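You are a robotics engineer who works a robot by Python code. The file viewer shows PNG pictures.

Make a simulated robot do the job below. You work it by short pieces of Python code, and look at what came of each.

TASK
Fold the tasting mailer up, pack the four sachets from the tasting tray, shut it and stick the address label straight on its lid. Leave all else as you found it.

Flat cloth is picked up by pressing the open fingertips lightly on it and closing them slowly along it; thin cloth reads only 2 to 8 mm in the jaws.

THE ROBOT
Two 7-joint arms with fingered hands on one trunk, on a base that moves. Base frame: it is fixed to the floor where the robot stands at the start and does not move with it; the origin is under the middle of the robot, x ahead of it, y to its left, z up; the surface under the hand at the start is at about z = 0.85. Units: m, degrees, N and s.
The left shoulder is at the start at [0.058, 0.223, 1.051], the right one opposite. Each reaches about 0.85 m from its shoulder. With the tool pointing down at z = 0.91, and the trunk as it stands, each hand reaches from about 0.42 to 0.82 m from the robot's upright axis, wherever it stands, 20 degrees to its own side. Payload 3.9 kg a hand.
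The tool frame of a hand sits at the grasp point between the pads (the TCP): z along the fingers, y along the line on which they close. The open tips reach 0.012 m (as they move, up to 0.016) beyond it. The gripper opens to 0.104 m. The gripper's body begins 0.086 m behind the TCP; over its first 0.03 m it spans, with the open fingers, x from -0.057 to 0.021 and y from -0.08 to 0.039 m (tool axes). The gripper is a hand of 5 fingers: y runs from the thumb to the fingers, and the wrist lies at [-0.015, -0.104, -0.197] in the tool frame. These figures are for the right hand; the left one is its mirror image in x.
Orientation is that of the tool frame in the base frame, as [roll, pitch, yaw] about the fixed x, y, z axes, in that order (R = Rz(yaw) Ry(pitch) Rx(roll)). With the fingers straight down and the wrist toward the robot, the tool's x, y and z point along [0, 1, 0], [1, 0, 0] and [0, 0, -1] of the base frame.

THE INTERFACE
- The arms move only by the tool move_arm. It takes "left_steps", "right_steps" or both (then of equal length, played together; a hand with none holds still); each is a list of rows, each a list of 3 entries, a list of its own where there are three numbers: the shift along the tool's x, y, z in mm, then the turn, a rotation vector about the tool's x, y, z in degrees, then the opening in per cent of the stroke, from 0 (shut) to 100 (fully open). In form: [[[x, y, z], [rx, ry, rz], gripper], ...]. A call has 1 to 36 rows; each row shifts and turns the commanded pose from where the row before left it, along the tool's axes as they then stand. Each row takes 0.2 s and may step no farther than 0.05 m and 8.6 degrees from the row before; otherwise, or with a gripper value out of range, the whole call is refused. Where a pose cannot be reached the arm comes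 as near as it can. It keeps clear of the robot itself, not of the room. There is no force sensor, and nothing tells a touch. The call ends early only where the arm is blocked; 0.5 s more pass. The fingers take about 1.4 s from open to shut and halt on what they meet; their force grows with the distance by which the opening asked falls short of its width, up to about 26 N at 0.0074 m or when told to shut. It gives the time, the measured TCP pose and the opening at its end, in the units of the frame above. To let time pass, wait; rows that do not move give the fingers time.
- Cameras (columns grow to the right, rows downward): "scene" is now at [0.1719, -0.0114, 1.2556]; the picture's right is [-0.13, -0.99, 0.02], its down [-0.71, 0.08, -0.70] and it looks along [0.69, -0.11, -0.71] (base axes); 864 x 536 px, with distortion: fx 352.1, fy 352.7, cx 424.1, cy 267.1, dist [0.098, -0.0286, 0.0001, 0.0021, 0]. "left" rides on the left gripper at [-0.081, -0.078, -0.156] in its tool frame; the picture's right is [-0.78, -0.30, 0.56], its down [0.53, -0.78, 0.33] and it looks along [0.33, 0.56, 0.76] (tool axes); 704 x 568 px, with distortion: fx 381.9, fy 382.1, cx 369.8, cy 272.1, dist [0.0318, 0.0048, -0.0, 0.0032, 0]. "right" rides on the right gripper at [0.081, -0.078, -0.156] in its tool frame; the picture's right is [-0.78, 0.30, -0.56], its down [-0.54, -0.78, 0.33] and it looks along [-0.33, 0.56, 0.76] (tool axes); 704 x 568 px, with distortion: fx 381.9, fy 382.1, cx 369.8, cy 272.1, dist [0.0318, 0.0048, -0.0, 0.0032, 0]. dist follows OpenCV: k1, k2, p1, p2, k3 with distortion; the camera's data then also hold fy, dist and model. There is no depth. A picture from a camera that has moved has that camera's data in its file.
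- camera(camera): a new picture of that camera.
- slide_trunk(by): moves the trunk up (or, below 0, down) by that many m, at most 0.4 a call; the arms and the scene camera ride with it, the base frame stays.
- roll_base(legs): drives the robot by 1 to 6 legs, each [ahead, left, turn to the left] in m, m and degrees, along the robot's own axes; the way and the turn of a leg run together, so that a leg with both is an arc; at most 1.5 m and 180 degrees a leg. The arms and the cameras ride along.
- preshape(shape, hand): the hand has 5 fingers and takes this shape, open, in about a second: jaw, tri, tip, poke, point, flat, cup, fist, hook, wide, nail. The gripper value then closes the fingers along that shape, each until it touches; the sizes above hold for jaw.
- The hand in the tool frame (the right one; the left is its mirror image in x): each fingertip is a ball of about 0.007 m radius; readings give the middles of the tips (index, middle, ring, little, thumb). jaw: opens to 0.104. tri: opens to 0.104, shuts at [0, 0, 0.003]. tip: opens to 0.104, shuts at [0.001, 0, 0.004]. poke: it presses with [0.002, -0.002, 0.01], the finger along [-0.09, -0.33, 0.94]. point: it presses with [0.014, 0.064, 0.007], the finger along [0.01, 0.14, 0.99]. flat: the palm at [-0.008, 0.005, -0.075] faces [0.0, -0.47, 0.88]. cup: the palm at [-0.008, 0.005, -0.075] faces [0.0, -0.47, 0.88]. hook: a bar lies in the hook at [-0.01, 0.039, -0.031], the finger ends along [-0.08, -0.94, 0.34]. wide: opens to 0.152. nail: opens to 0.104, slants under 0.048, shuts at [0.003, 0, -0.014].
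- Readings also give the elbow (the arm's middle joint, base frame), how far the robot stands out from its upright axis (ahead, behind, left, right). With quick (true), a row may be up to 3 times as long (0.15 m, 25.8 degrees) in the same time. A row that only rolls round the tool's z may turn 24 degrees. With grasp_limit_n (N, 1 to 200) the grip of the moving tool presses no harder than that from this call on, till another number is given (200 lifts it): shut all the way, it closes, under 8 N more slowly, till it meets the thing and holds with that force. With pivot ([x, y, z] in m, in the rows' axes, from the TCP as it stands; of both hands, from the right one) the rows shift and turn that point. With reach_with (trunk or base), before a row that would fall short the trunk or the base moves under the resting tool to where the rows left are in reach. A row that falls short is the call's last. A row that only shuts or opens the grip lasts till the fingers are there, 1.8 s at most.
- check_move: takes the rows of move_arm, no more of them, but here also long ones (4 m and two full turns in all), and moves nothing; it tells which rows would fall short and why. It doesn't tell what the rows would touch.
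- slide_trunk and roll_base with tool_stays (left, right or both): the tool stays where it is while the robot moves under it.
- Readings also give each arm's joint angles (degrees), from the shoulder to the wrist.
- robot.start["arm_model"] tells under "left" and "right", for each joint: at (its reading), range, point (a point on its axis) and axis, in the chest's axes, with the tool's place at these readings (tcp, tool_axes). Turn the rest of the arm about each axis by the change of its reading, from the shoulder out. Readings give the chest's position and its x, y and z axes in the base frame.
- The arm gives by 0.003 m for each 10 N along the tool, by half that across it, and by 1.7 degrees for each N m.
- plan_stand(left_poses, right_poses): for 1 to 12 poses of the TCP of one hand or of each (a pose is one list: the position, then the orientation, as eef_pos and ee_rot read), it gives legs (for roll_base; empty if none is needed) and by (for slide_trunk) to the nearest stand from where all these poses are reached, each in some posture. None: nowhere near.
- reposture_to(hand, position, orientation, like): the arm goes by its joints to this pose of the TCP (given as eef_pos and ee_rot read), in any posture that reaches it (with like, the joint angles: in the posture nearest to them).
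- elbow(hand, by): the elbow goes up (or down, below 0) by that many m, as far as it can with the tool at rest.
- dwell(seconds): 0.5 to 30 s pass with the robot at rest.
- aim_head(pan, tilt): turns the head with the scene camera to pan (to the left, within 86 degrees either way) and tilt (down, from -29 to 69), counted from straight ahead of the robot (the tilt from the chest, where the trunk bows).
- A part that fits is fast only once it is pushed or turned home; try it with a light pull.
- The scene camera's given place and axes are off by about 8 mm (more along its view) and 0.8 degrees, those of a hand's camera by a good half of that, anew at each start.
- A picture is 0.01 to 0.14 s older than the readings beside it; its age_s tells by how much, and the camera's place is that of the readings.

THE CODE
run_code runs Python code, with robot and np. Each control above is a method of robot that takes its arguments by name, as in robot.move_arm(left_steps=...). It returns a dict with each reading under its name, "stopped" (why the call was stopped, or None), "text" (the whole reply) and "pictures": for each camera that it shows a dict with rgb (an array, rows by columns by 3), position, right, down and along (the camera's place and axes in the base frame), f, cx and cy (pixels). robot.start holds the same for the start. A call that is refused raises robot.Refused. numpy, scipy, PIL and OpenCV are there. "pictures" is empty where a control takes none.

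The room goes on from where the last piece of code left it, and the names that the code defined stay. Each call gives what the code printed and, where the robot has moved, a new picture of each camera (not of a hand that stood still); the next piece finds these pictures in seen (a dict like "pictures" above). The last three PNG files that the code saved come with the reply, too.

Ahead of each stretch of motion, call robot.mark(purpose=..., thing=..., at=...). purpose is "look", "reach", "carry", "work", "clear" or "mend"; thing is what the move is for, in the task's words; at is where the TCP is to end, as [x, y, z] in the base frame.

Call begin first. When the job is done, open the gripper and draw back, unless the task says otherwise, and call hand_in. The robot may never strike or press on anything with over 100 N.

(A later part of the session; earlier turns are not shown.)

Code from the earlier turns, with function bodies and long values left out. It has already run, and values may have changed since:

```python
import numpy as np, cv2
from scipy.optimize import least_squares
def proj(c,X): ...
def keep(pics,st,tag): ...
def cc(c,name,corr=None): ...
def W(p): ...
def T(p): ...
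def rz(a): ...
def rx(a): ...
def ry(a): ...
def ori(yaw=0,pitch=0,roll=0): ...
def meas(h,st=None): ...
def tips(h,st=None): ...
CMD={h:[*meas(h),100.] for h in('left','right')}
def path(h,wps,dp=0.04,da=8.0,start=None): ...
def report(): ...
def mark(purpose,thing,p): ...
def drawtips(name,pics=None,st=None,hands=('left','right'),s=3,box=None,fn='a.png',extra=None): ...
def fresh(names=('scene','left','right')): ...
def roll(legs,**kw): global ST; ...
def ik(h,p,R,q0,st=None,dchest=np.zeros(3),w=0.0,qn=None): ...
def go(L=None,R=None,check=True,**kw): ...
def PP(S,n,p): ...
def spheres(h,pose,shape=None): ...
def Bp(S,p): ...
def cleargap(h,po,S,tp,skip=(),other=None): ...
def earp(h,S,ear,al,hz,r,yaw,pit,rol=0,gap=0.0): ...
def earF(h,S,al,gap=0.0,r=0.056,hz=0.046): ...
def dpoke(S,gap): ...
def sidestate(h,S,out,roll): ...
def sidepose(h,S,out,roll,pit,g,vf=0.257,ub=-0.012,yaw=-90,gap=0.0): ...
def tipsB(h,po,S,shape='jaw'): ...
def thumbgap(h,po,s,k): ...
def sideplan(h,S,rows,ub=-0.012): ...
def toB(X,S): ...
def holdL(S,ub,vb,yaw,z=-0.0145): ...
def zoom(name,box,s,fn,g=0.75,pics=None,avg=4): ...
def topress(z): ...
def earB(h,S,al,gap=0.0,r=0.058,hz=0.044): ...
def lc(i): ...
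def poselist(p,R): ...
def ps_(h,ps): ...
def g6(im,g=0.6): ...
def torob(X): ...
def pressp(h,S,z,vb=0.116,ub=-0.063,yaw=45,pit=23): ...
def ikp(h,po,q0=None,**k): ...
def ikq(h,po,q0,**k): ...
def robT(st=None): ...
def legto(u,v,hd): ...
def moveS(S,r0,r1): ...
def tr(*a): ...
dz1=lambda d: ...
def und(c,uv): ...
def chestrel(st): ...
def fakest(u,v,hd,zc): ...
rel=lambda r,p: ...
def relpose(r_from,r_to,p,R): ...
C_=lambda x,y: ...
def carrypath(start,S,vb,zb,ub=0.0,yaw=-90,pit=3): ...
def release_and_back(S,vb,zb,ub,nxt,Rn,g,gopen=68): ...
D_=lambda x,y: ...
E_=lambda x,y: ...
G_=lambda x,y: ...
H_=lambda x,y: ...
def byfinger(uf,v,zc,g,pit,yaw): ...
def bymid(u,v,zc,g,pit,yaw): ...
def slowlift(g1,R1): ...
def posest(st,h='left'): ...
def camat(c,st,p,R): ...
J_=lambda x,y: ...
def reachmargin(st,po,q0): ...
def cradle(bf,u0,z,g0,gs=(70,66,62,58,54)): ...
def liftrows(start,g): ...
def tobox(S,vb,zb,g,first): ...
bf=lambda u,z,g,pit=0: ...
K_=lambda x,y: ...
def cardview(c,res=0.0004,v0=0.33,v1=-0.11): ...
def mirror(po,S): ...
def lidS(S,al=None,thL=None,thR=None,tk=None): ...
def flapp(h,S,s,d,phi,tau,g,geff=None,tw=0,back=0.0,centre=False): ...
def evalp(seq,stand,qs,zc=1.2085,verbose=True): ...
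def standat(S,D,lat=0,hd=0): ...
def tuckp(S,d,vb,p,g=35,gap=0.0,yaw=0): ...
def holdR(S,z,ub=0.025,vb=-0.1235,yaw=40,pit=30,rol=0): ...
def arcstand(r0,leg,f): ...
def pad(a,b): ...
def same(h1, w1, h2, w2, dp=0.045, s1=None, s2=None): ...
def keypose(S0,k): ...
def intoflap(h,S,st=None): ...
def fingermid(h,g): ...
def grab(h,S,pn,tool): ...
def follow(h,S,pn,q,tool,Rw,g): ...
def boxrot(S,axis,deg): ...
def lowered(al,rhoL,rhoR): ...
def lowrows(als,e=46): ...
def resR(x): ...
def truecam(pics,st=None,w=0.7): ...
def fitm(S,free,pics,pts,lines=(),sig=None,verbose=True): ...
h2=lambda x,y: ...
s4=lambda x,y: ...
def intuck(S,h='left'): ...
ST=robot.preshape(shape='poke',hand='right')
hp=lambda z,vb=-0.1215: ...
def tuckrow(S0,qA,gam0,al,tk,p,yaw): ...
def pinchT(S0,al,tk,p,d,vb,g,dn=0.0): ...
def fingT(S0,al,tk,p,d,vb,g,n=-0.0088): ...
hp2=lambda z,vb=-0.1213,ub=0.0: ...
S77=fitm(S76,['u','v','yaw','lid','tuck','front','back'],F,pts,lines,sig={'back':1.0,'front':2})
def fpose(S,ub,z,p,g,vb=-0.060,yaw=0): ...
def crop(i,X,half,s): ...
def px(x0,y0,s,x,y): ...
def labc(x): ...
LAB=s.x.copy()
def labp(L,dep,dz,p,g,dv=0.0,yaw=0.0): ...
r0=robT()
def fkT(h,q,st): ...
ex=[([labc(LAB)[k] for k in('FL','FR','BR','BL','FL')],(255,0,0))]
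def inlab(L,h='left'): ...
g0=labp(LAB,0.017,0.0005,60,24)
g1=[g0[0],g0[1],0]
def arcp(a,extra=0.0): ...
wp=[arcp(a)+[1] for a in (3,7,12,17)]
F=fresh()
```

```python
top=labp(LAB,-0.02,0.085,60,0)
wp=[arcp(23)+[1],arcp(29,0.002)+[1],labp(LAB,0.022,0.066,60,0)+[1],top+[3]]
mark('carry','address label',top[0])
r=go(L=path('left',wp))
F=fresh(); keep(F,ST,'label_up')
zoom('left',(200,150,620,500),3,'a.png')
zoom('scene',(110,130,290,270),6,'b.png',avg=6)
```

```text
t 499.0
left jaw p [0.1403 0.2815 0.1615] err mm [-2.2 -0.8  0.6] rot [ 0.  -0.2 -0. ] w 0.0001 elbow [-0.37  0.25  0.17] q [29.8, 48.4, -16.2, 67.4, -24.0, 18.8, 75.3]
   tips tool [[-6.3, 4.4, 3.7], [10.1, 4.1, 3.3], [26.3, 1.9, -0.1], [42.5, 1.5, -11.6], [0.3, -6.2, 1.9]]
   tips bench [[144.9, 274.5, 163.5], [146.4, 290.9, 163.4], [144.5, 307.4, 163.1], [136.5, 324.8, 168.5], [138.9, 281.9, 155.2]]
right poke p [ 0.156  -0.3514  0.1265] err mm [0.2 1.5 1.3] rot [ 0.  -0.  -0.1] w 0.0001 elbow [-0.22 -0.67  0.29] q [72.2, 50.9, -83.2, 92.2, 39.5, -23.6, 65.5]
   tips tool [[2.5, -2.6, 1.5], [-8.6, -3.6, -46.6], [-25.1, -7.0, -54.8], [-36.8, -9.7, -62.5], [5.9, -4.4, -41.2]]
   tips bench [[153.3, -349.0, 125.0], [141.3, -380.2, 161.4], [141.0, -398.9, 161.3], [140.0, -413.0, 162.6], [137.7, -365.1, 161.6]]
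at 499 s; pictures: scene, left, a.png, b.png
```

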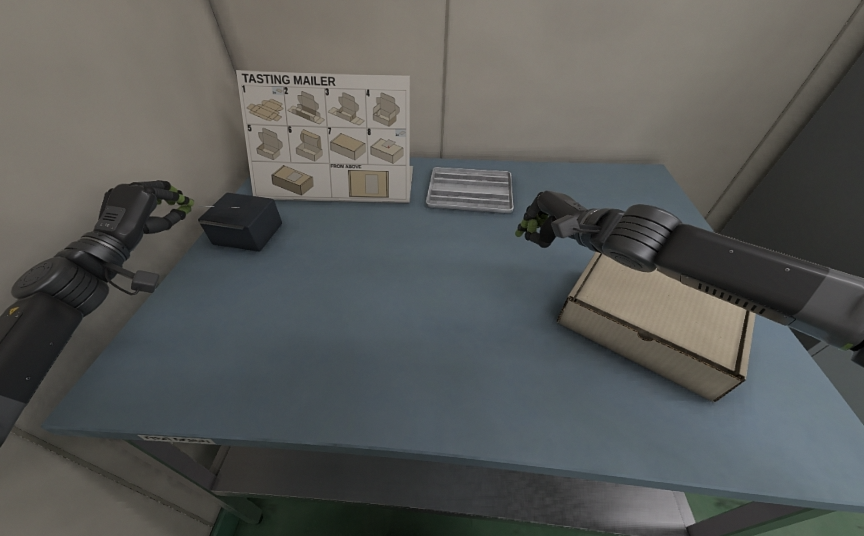

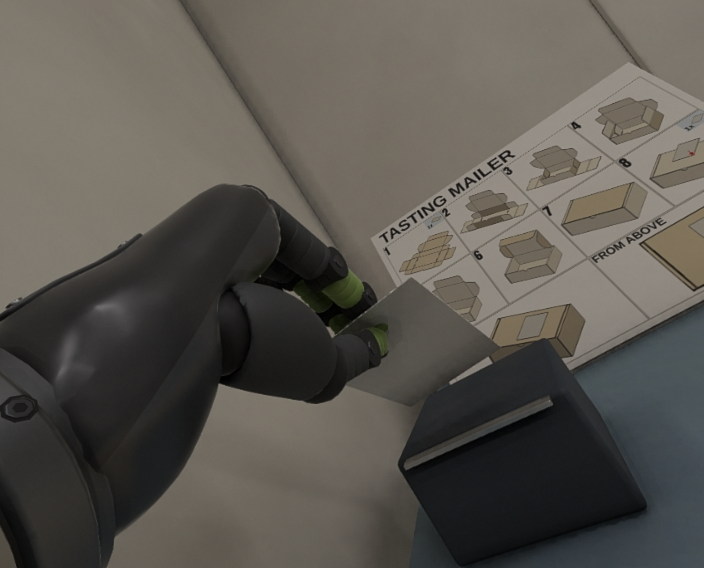

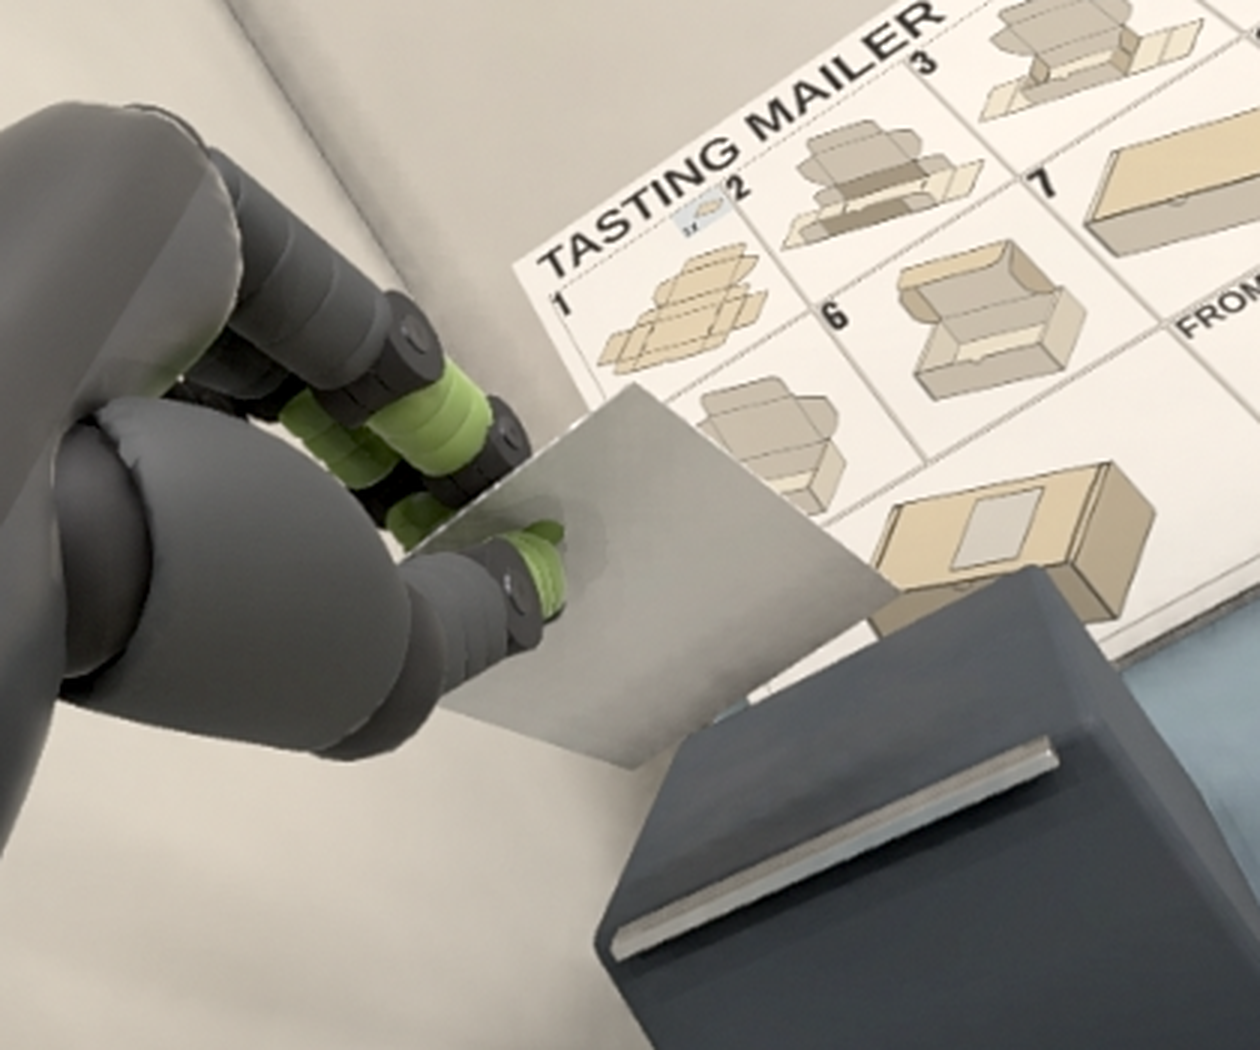

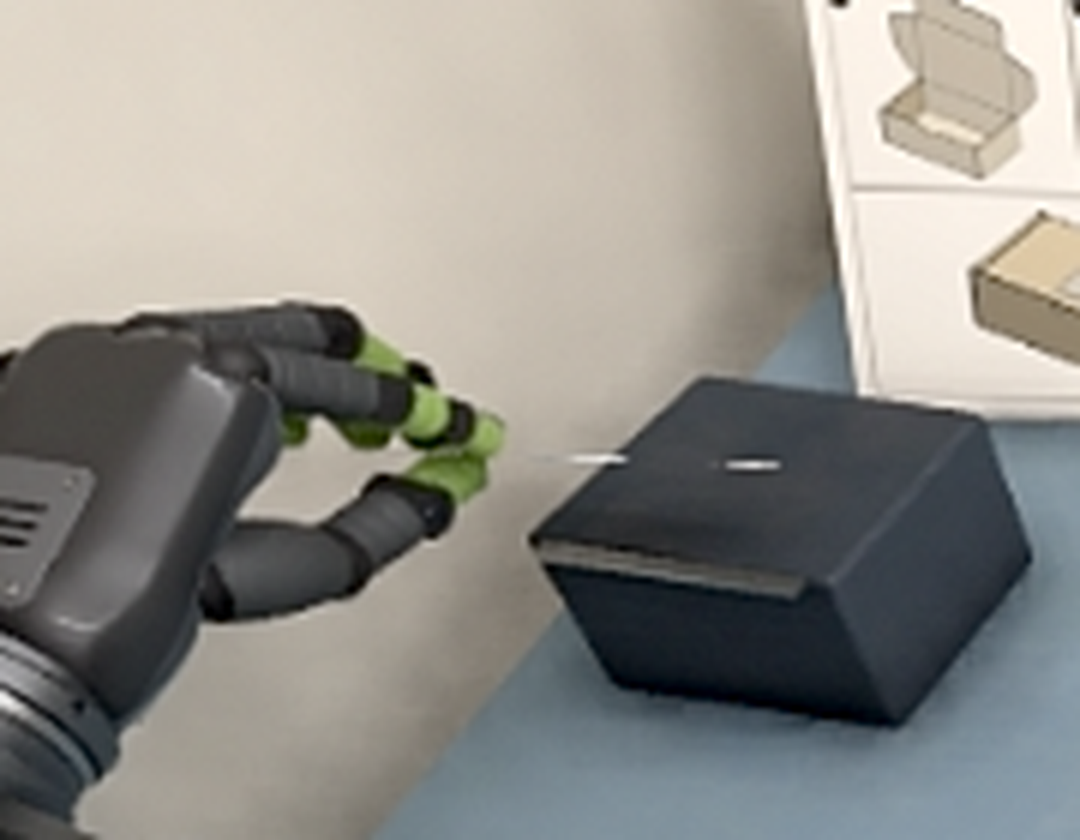

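```python
LW,LL=LAB[4],LAB[5]
LC={'FL':np.array([-LL/2,LW/2,0]),'FR':np.array([-LL/2,-LW/2,0]),'BL':np.array([LL/2,LW/2,0]),'BR':np.array([LL/2,-LW/2,0])}
def labpose(x): return np.array(x[:3]),rz(x[3])@ry(x[4])@rx(x[5])
def labfit(x0,pics,pts,lines,prior=None,verbose=True):
    cams={n:cc(c,n) for n,c in pics.items()}
    def res(x):
        t,R_=labpose(x); r=[]
        for n,k,uv in pts: r+=list(proj(cams[n],W(t+R_@LC[k]))[0]-uv)
        for n,ka,kb,uv in lines:
            U2=proj(cams[n],W(t+np.linspace(LC[ka],LC[kb],21)@R_.T)); i=min(np.linalg.norm(U2-uv,axis=1).argmin(),len(U2)-2); d=U2[i+1]-U2[i]; d/=np.linalg.norm(d); w=np.array(uv)-U2[i]; r.append(d[0]*w[1]-d[1]*w[0])
        if prior: r+=prior(t,R_)
        return np.array(r)
    s=least_squares(res,x0,x_scale=[.001,.001,.001,1,1,1])
    if verbose: print(np.round(s.x,4),np.round(s.fun,1),'sd',np.round(np.sqrt(np.diag(np.linalg.pinv(s.jac.T@s.jac))),4))
    return s.x
z3=lambda x,y:px(200,150,3,x,y); z6=lambda x,y:px(110,130,6,x,y)
x=labfit([0.18,0.277,0.135,-7,35,0],F,[('left','FR',z3(634,382)),('left','BR',z3(902,592)),('left','BL',z3(635,770))],[('left','FL','FR',z3(420,541)),('left','FL','FR',z3(530,458)),('left','FL','BL',z3(445,710))])
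def inhand(x):
    t,R_=labpose(x); p,Rh=meas('left')[:2]; return Rh.T@(t-p),Rh.T@R_
tl,Rl=inhand(x); print(np.round(tl*1000,1),np.round(Rl,3))
t,R_=labpose(x); print(np.round(((np.array(tips('left'))-t)@R_+[LL/2,0,0])*1000,1))
exl=lambda x:[([labpose(x)[0]+labpose(x)[1]@LC[k] for k in('FL','FR','BR','BL','FL')],(255,0,0))]
drawtips('scene',pics=F,s=6,box=(110,130,290,270),fn='b.png',hands=(),extra=exl(x))
```

```text
[ 0.1805  0.2793  0.1326 -7.6631 36.5215 -5.9533] [-0.7 -0.7  0.6  0.1 -0.9  0.1 -1.  -0.3  0.5] sd [2.400e-03 5.000e-04 4.000e-04 3.733e-01 4.842e-01 6.102e-01]
[ 3.  -4.9 49.2] [[-0.004  0.995  0.098]
 [-0.114 -0.098  0.989]
 [ 0.994 -0.007  0.113]]
[[11.6 -9.9  3.1]
 [11.1  6.5  4.4]
 [ 7.9 22.8  3.4]
 [-3.5 39.1  3.3]
 [10.9 -2.2 -6.9]]
at 499 s; pictures: b.png
```

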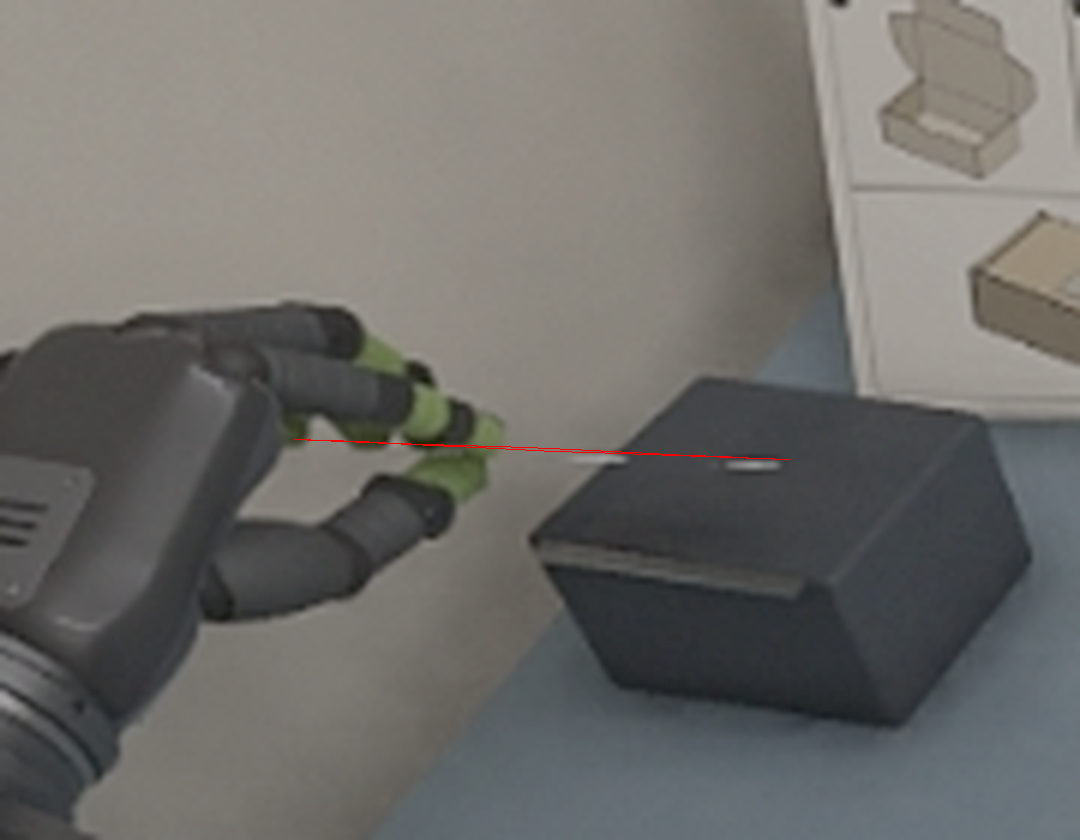

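```python
r1=robT(); print(r1)
S80=lidS(S77,91,None,None,85)
def handfor(tl,Rl,S,ub_far,vb,z_far,tilt,yaw=0,roll=0):
    # hand pose that puts the middle of the label's far edge at (ub_far,vb,z_far), label tilted by tilt
    RL=rz(S['yaw']+yaw)@ry(tilt)@rx(roll); t=Bp(S,[ub_far,vb,z_far])-RL@np.array([LL/2,0,0])
    Rh=RL@Rl.T; return [t-Rh@tl,Rh,0]
hv=handfor(tl,Rl,S80,0.055,-0.02,0.118,37)
print(np.round(hv[0],3),np.round(hv[1],2))
pm,Rm=relpose(r0,r1,hv[0],hv[1]); print(np.round(pm,3))
q=np.array(ST['left_joint angles'])
for q0 in ([56,15,-80,100,-30,-88,80],[62,15,-90,100,-25,-95,85],[48,12,-70,100,-45,-80,75]):
    r_=ik('left',pm,Rm,q0); qb=r_[0]; print(np.round(qb),round(r_[1],1),np.round(r_[2],2))
    for t_ in np.linspace(0,1,11):
        p_,Rh,pts=fkT('left',q+(qb-q)*t_,ST); Cn=np.array([p_+Rh@(tl+Rl@LC[k]) for k in('BL','BR')])
        print('   ',np.round(p_,3),np.round(Cn,3).tolist(),round(pts[3][2],2))
    break
```

```text
[-0.47401295 -0.22337894  4.32375212]
[ 0.004 -0.581  0.182] [[ 0.58  0.38  0.73]
 [ 0.81 -0.35 -0.46]
 [ 0.08  0.86 -0.51]]
[ 0.125 -0.207  0.182]
[ 55.  12. -75.  93. -40. -72.  80.] 0.0 [-0.22  0.07  0.17]
    [0.14  0.28  0.162] [[0.229, 0.31, 0.095], [0.224, 0.234, 0.102]] 0.17
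    [0.164 0.233 0.142] [[0.249, 0.265, 0.071], [0.246, 0.189, 0.078]] 0.16
    [0.183 0.183 0.128] [[0.265, 0.217, 0.054], [0.264, 0.14, 0.061]] 0.16
    [0.197 0.131 0.12 ] [[0.276, 0.166, 0.044], [0.276, 0.09, 0.051]] 0.15
    [0.204 0.077 0.118] [[0.281, 0.115, 0.041], [0.283, 0.038, 0.047]] 0.15
    [0.206 0.024 0.12 ] [[0.282, 0.064, 0.044], [0.285, -0.013, 0.048]] 0.15
    [ 0.202 -0.029  0.127] [[0.277, 0.014, 0.052], [0.282, -0.062, 0.055]] 0.15
    [ 0.191 -0.079  0.138] [[0.267, -0.033, 0.065], [0.273, -0.11, 0.067]] 0.15
    [ 0.174 -0.126  0.151] [[0.252, -0.078, 0.081], [0.258, -0.155, 0.082]] 0.16
    [ 0.152 -0.169  0.166] [[0.231, -0.119, 0.099], [0.239, -0.196, 0.099]] 0.16
    [ 0.125 -0.207  0.182] [[0.206, -0.156, 0.118], [0.215, -0.232, 0.118]] 0.17
at 499 s; pictures: none, as the robot has not moved
```

```python
c=CMD['left']; w=[np.array([0.115,0.19,0.21]),ori(-5,60,0),0]
mark('carry','address label',pm)
r=go(L=path('left',[w+[4]]))
q=np.array(ST['left_joint angles'])
qb=ik('left',pm,Rm,[56,15,-80,100,-30,-88,80])[0]; print(np.round(qb))
for t_ in np.linspace(0,1,11):
    p_,Rh,pts=fkT('left',q+(qb-q)*t_,ST); Cn=np.array([p_+Rh@(tl+Rl@LC[k]) for k in('BL','BR')])
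    print('   ',np.round(p_,3),np.round(Cn,3).tolist(),round(pts[3][2],2))
zoom('left',(200,150,620,500),3,'a.png')
```

```text
t 500.3
left jaw p [0.115  0.1888 0.2092] err mm [ 0.  -1.2 -0.8] rot [ 0.1 -0.5 -0.1] w 0.0001 elbow [-0.4   0.27  0.19] q [24.2, 54.8, -21.2, 95.1, -20.8, -7.0, 78.5]
   tips tool [[-6.3, 4.4, 3.7], [10.1, 4.1, 3.3], [26.3, 1.9, -0.1], [42.5, 1.5, -11.6], [0.3, -6.2, 1.9]]
   tips bench [[119.8, 182.1, 211.2], [120.9, 198.4, 211.0], [118.4, 214.9, 210.8], [109.8, 232.1, 216.1], [113.6, 189.2, 202.9]]
right poke p [ 0.156  -0.3518  0.1265] err mm [0.2 1.1 1.3] rot [ 0.  -0.  -0.1] w 0.0001 elbow [-0.22 -0.67  0.29] q [72.2, 50.9, -83.2, 92.2, 39.5, -23.6, 65.5]
   tips tool [[2.5, -2.6, 1.5], [-8.6, -3.6, -46.6], [-25.1, -7.0, -54.8], [-36.8, -9.7, -62.5], [5.9, -4.4, -41.2]]
   tips bench [[153.3, -349.3, 125.0], [141.4, -380.5, 161.4], [141.0, -399.2, 161.3], [140.0, -413.4, 162.6], [137.7, -365.4, 161.6]]
[ 55.  12. -75.  93. -40. -72.  80.]
    [0.114 0.188 0.209] [[0.201, 0.221, 0.142], [0.198, 0.144, 0.149]] 0.19
    [0.129 0.158 0.185] [[0.213, 0.192, 0.114], [0.213, 0.116, 0.123]] 0.17
    [0.141 0.123 0.166] [[0.222, 0.159, 0.092], [0.224, 0.082, 0.101]] 0.16
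    [0.152 0.085 0.152] [[0.229, 0.121, 0.075], [0.234, 0.045, 0.085]] 0.15
    [0.159 0.043 0.143] [[0.235, 0.081, 0.065], [0.24, 0.005, 0.075]] 0.15
    [0.162 0.    0.139] [[0.237, 0.04, 0.061], [0.244, -0.036, 0.07]] 0.14
    [ 0.163 -0.043  0.14 ] [[0.237, -0.002, 0.062], [0.244, -0.078, 0.07]] 0.14
    [ 0.159 -0.086  0.145] [[0.234, -0.043, 0.07], [0.241, -0.119, 0.075]] 0.15
    [ 0.151 -0.129  0.154] [[0.228, -0.082, 0.082], [0.236, -0.159, 0.086]] 0.15
    [ 0.14  -0.169  0.167] [[0.218, -0.12, 0.098], [0.227, -0.197, 0.1]] 0.16
    [ 0.125 -0.207  0.182] [[0.206, -0.156, 0.118], [0.215, -0.232, 0.118]] 0.17
at 500 s; pictures: scene, left, a.png
```

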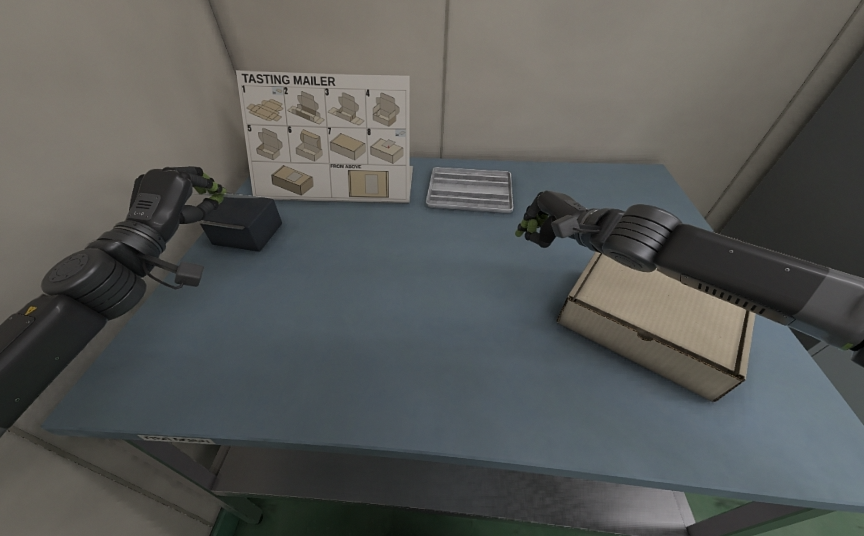

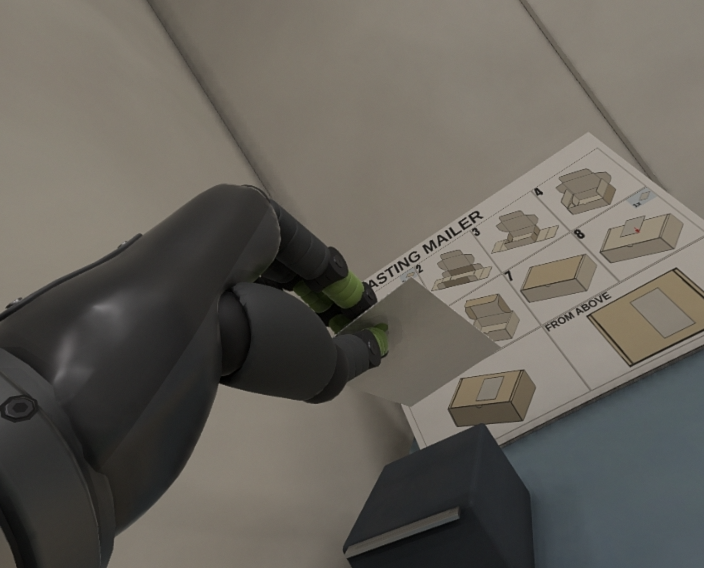

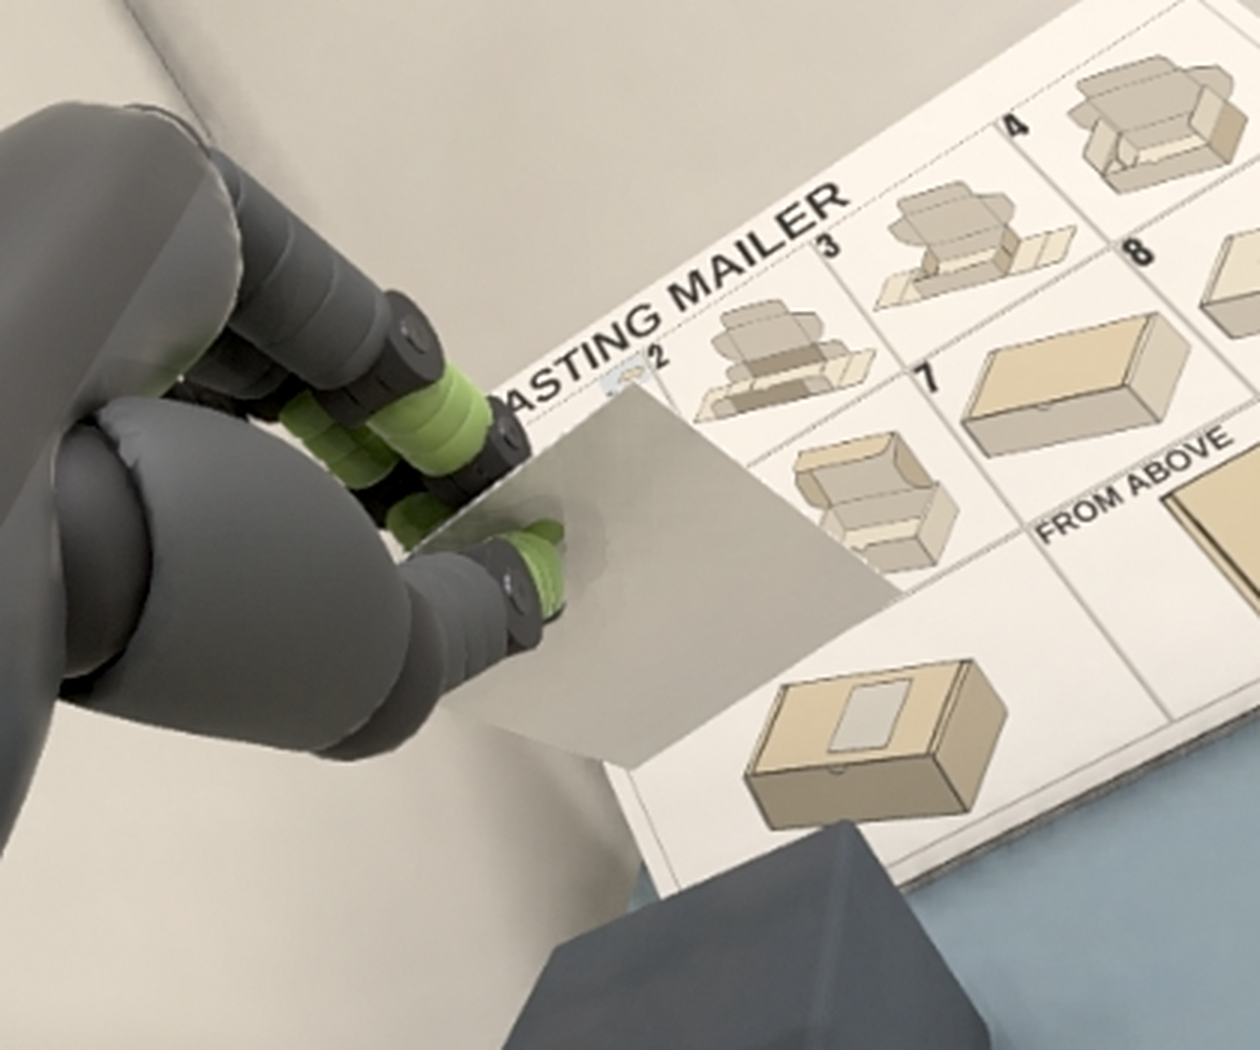

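```python
PL=path('left',[[pm,Rm,0]],dp=0.04); print(len(PL))
print(cleargap('left',PL[-1],S80,'jaw',other=spheres('right',meas('right'))))
mark('carry','address label',hv[0])
r=go(L=PL)
print(ST['left_joint angles'])
roll([[0,0,float(round(r0[2]-robT()[2],1))]])
report()
F=fresh(); keep(F,ST,'label_over')
zoom('scene',(300,120,570,350),4,'a.png',avg=6)
zoom('left',(0,0,704,568),2,'b.png')
zoom('right',(0,0,704,568),2,'c.png')
```

```text
10
(57, 'camera|other camera')
t 503.4
left jaw p [ 0.1238 -0.208   0.1822] err mm [-1.1 -1.1  0.5] rot [ 0.2 -0.5  0. ] w 0.0001 elbow [-0.29  0.01  0.09] q [34.5, 2.0, -49.2, 93.9, -52.3, -54.2, 61.4]
   tips tool [[-6.3, 4.4, 3.7], [11.4, 3.3, 2.8], [27.8, 1.8, -1.6], [42.5, 1.5, -11.6], [-1.7, -6.5, 2.3]]
   tips bench [[129.6, -214.2, 183.6], [127.4, -196.6, 184.5], [122.1, -180.5, 186.7], [112.7, -166.7, 192.7], [122.5, -209.3, 175.3]]
right poke p [ 0.1564 -0.3531  0.1267] err mm [ 0.6 -0.2  1.5] rot [0. 0. 0.] w 0.0001 elbow [-0.22 -0.67  0.29] q [72.2, 50.9, -83.1, 92.4, 39.4, -23.8, 65.6]
   tips tool [[2.5, -2.6, 1.5], [-8.6, -3.6, -46.6], [-25.1, -7.0, -54.8], [-36.8, -9.7, -62.5], [5.9, -4.4, -41.2]]
   tips bench [[153.7, -350.6, 125.2], [141.7, -381.8, 161.6], [141.4, -400.6, 161.4], [140.3, -414.7, 162.7], [138.1, -366.8, 161.8]]
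[34.5, 2.0, -49.2, 93.9, -52.3, -54.2, 61.4]
robot [-0.477 -0.222  0.   ] -33.576247879809415 [0.657, 0.353, 0.289, 0.537]
left jaw p [ 0.0084 -0.5781  0.1806] err mm [0. 0. 0.] rot [0. 0. 0.] w 0.0001 elbow [-0.18 -0.15  0.09] q [34.5, 2.1, -49.1, 93.8, -52.3, -54.1, 61.6]
   tips tool [[-5.4, 2.6, 3.8], [11.4, 3.3, 2.8], [29.0, 3.1, -0.9], [42.5, 1.5, -11.6], [-0.7, -6.5, 2.2]]
   tips bench [[9.1, -585.2, 180.5], [18.2, -571.2, 182.9], [25.5, -555.1, 185.9], [24.8, -538.5, 191.1], [7.1, -577.4, 173.9]]
right poke p [-0.055  -0.7125  0.1241] err mm [0. 0. 0.] rot [0. 0. 0.] w 0.0001 elbow [-0.54 -0.74  0.29] q [72.1, 50.8, -83.1, 92.3, 39.4, -23.8, 65.6]
   tips tool [[2.5, -2.6, 1.5], [-8.6, -3.6, -46.6], [-25.1, -7.0, -54.8], [-36.8, -9.7, -62.5], [5.9, -4.4, -41.2]]
   tips bench [[-55.6, -708.9, 122.6], [-84.2, -726.2, 159.0], [-96.0, -740.8, 158.8], [-105.5, -751.3, 160.1], [-77.9, -712.1, 159.2]]
at 506 s; pictures: scene, right, left, a.png, b.png, c.png
```

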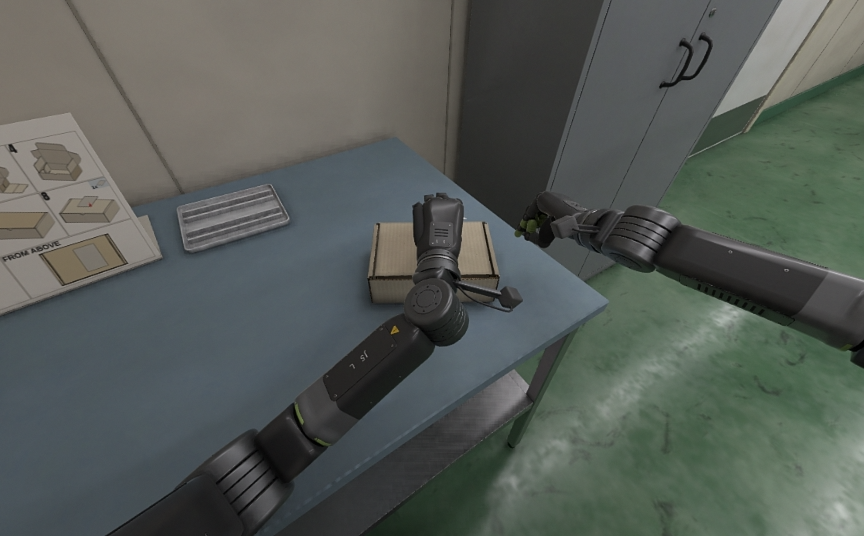

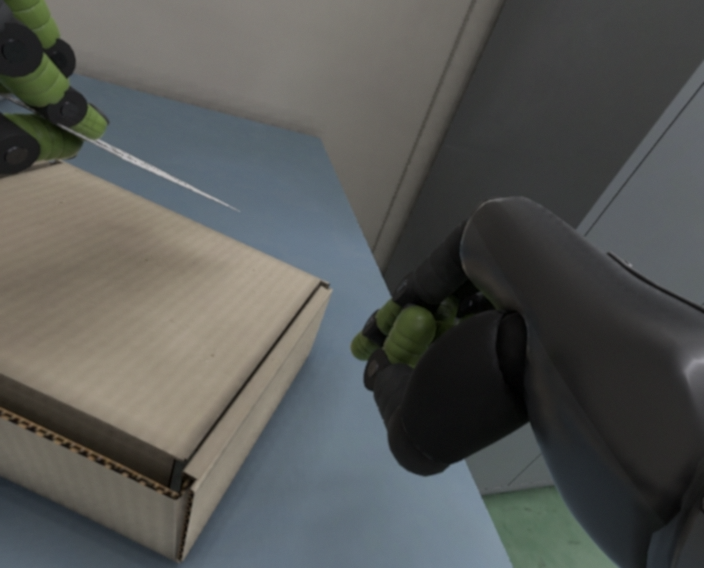

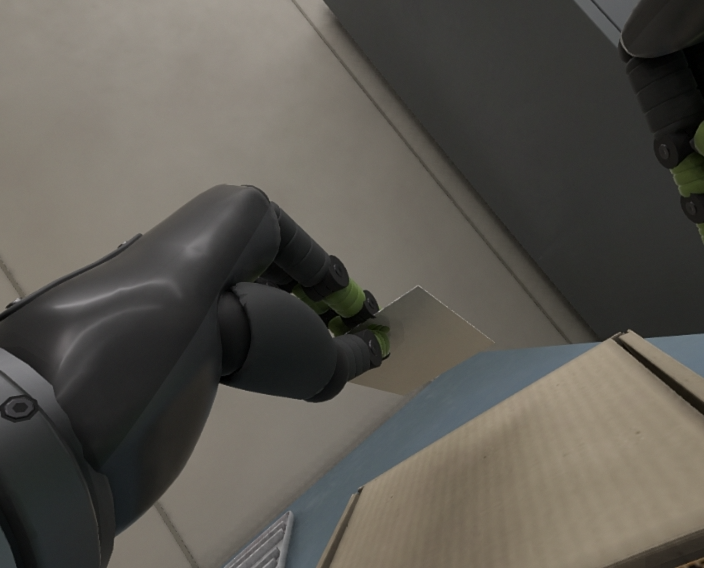

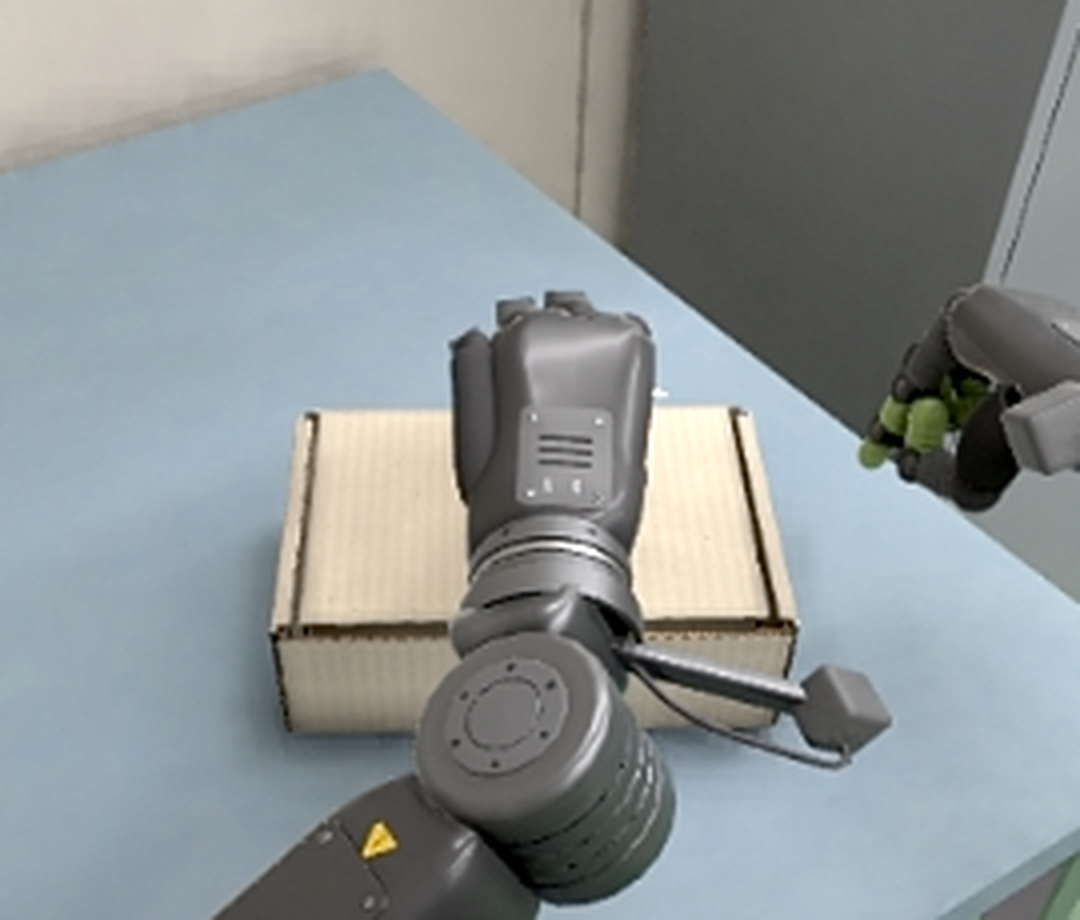

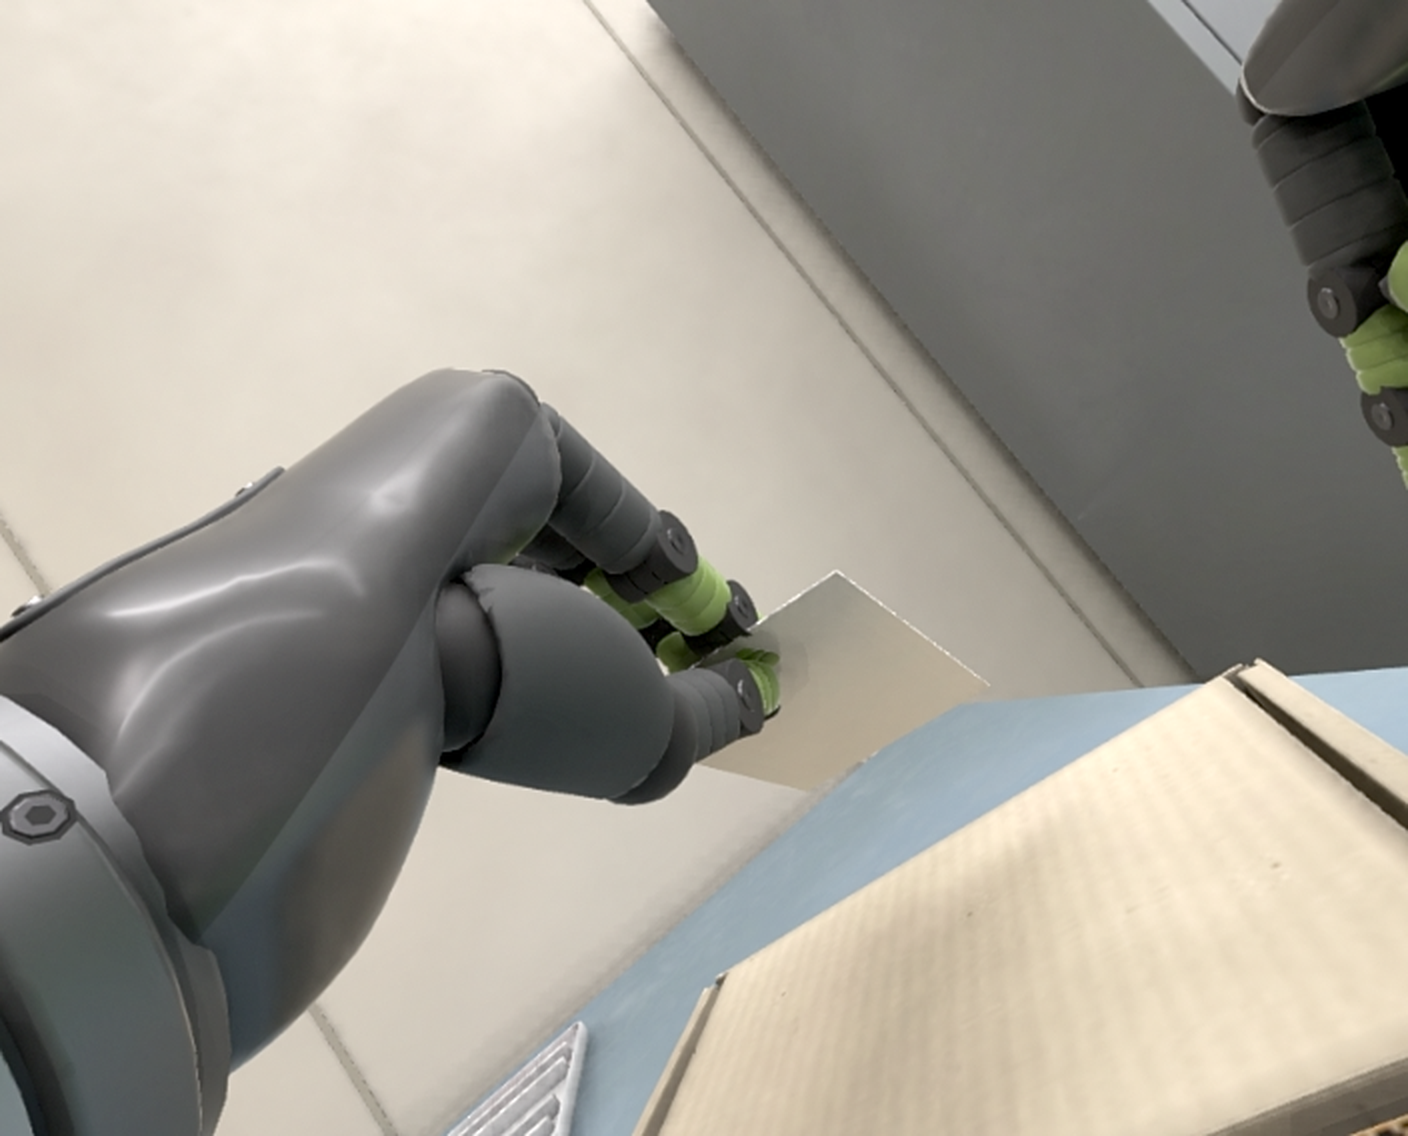

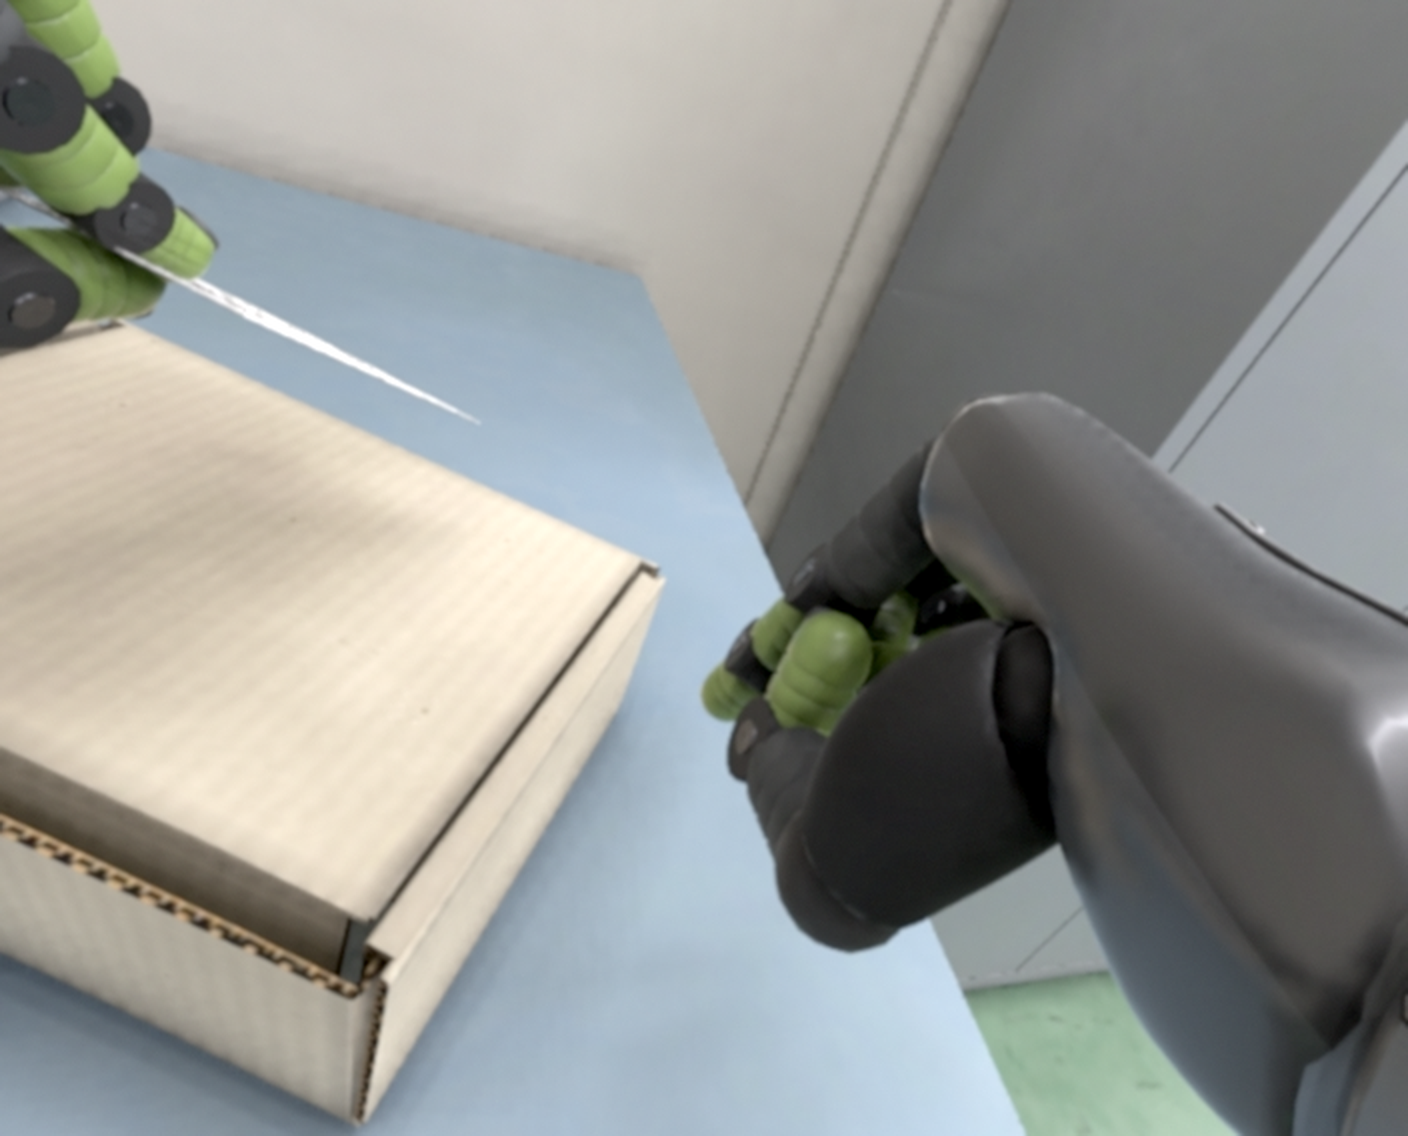

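```python
zoom('left',(320,260,520,420),6,'a.png',avg=8)
zoom('right',(0,60,280,240),5,'b.png',avg=8)
pts=[('scene','lid',[0.1545,0.112,0],s4(319,414)),('scene','lid',[0.1545,-0.112,0],s4(729,408)),('scene','lid',[0.309,0.112,0],s4(302,623)),('scene','lid',[0.309,-0.112,0],s4(771,615)),
('scene','front',[-0.0797,0.1205,0],s4(292,732)),
('right','lid',[0.1545,-0.112,0],h2(640,561)),('right','lid',[0.1545,0.112,0],h2(122,322)),('right','lid',[0.309,-0.112,0],h2(369,920)),('right','front',[-0.0797,-0.1205,0],h2(352,1122)),
('left','lid',[0.1545,-0.112,0],h2(1224,676)),('left','lid',[0.1545,0.112,0],h2(727,973))]
lines=[('right','lid',[0.309,-0.11,0],[0.309,0.11,0],h2(0,746)),('left','lid',[0.309,-0.11,0],[0.309,0.11,0],h2(1400,1060)),('left','lid',[0.309,-0.11,0],[0.309,0.11,0],h2(1220,1134))]
S81=fitm(S80,['u','v','z','yaw','lid','back'],F,pts,lines,sig={'back':2.0,'z':2})
for q_ in ([0.1545,0.112,0],[0.1545,-0.112,0],[0.309,0.112,0],[0.309,-0.112,0]): print(np.round(toB(W(PP(S81,'lid',q_)),S81)*1000,1))
```

```text
[1.0, -0.2, -0.4, -0.4, 0.4, -0.2, -0.0, -0.2, 1.8, -0.1, -0.9, -2.5, -0.9, -0.0, -1.0, -0.6, -1.0, -0.8, 1.0, 0.1, 1.1, 0.1, 1.0, 0.6, -0.6]
{'u': (0.0437, 0.9), 'v': (-0.5788, 0.7), 'z': (0.002, 0.9), 'yaw': (-31.9, 0.2), 'lid': (95.0, 1.1), 'back': (86.5, 0.9)}
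[ 84.3 112.   76.7]
[  84.3 -112.    76.6]
[-70.2 112.   72.5]
[ -70.2 -112.    72.5]
at 506 s; pictures: a.png, b.png
```

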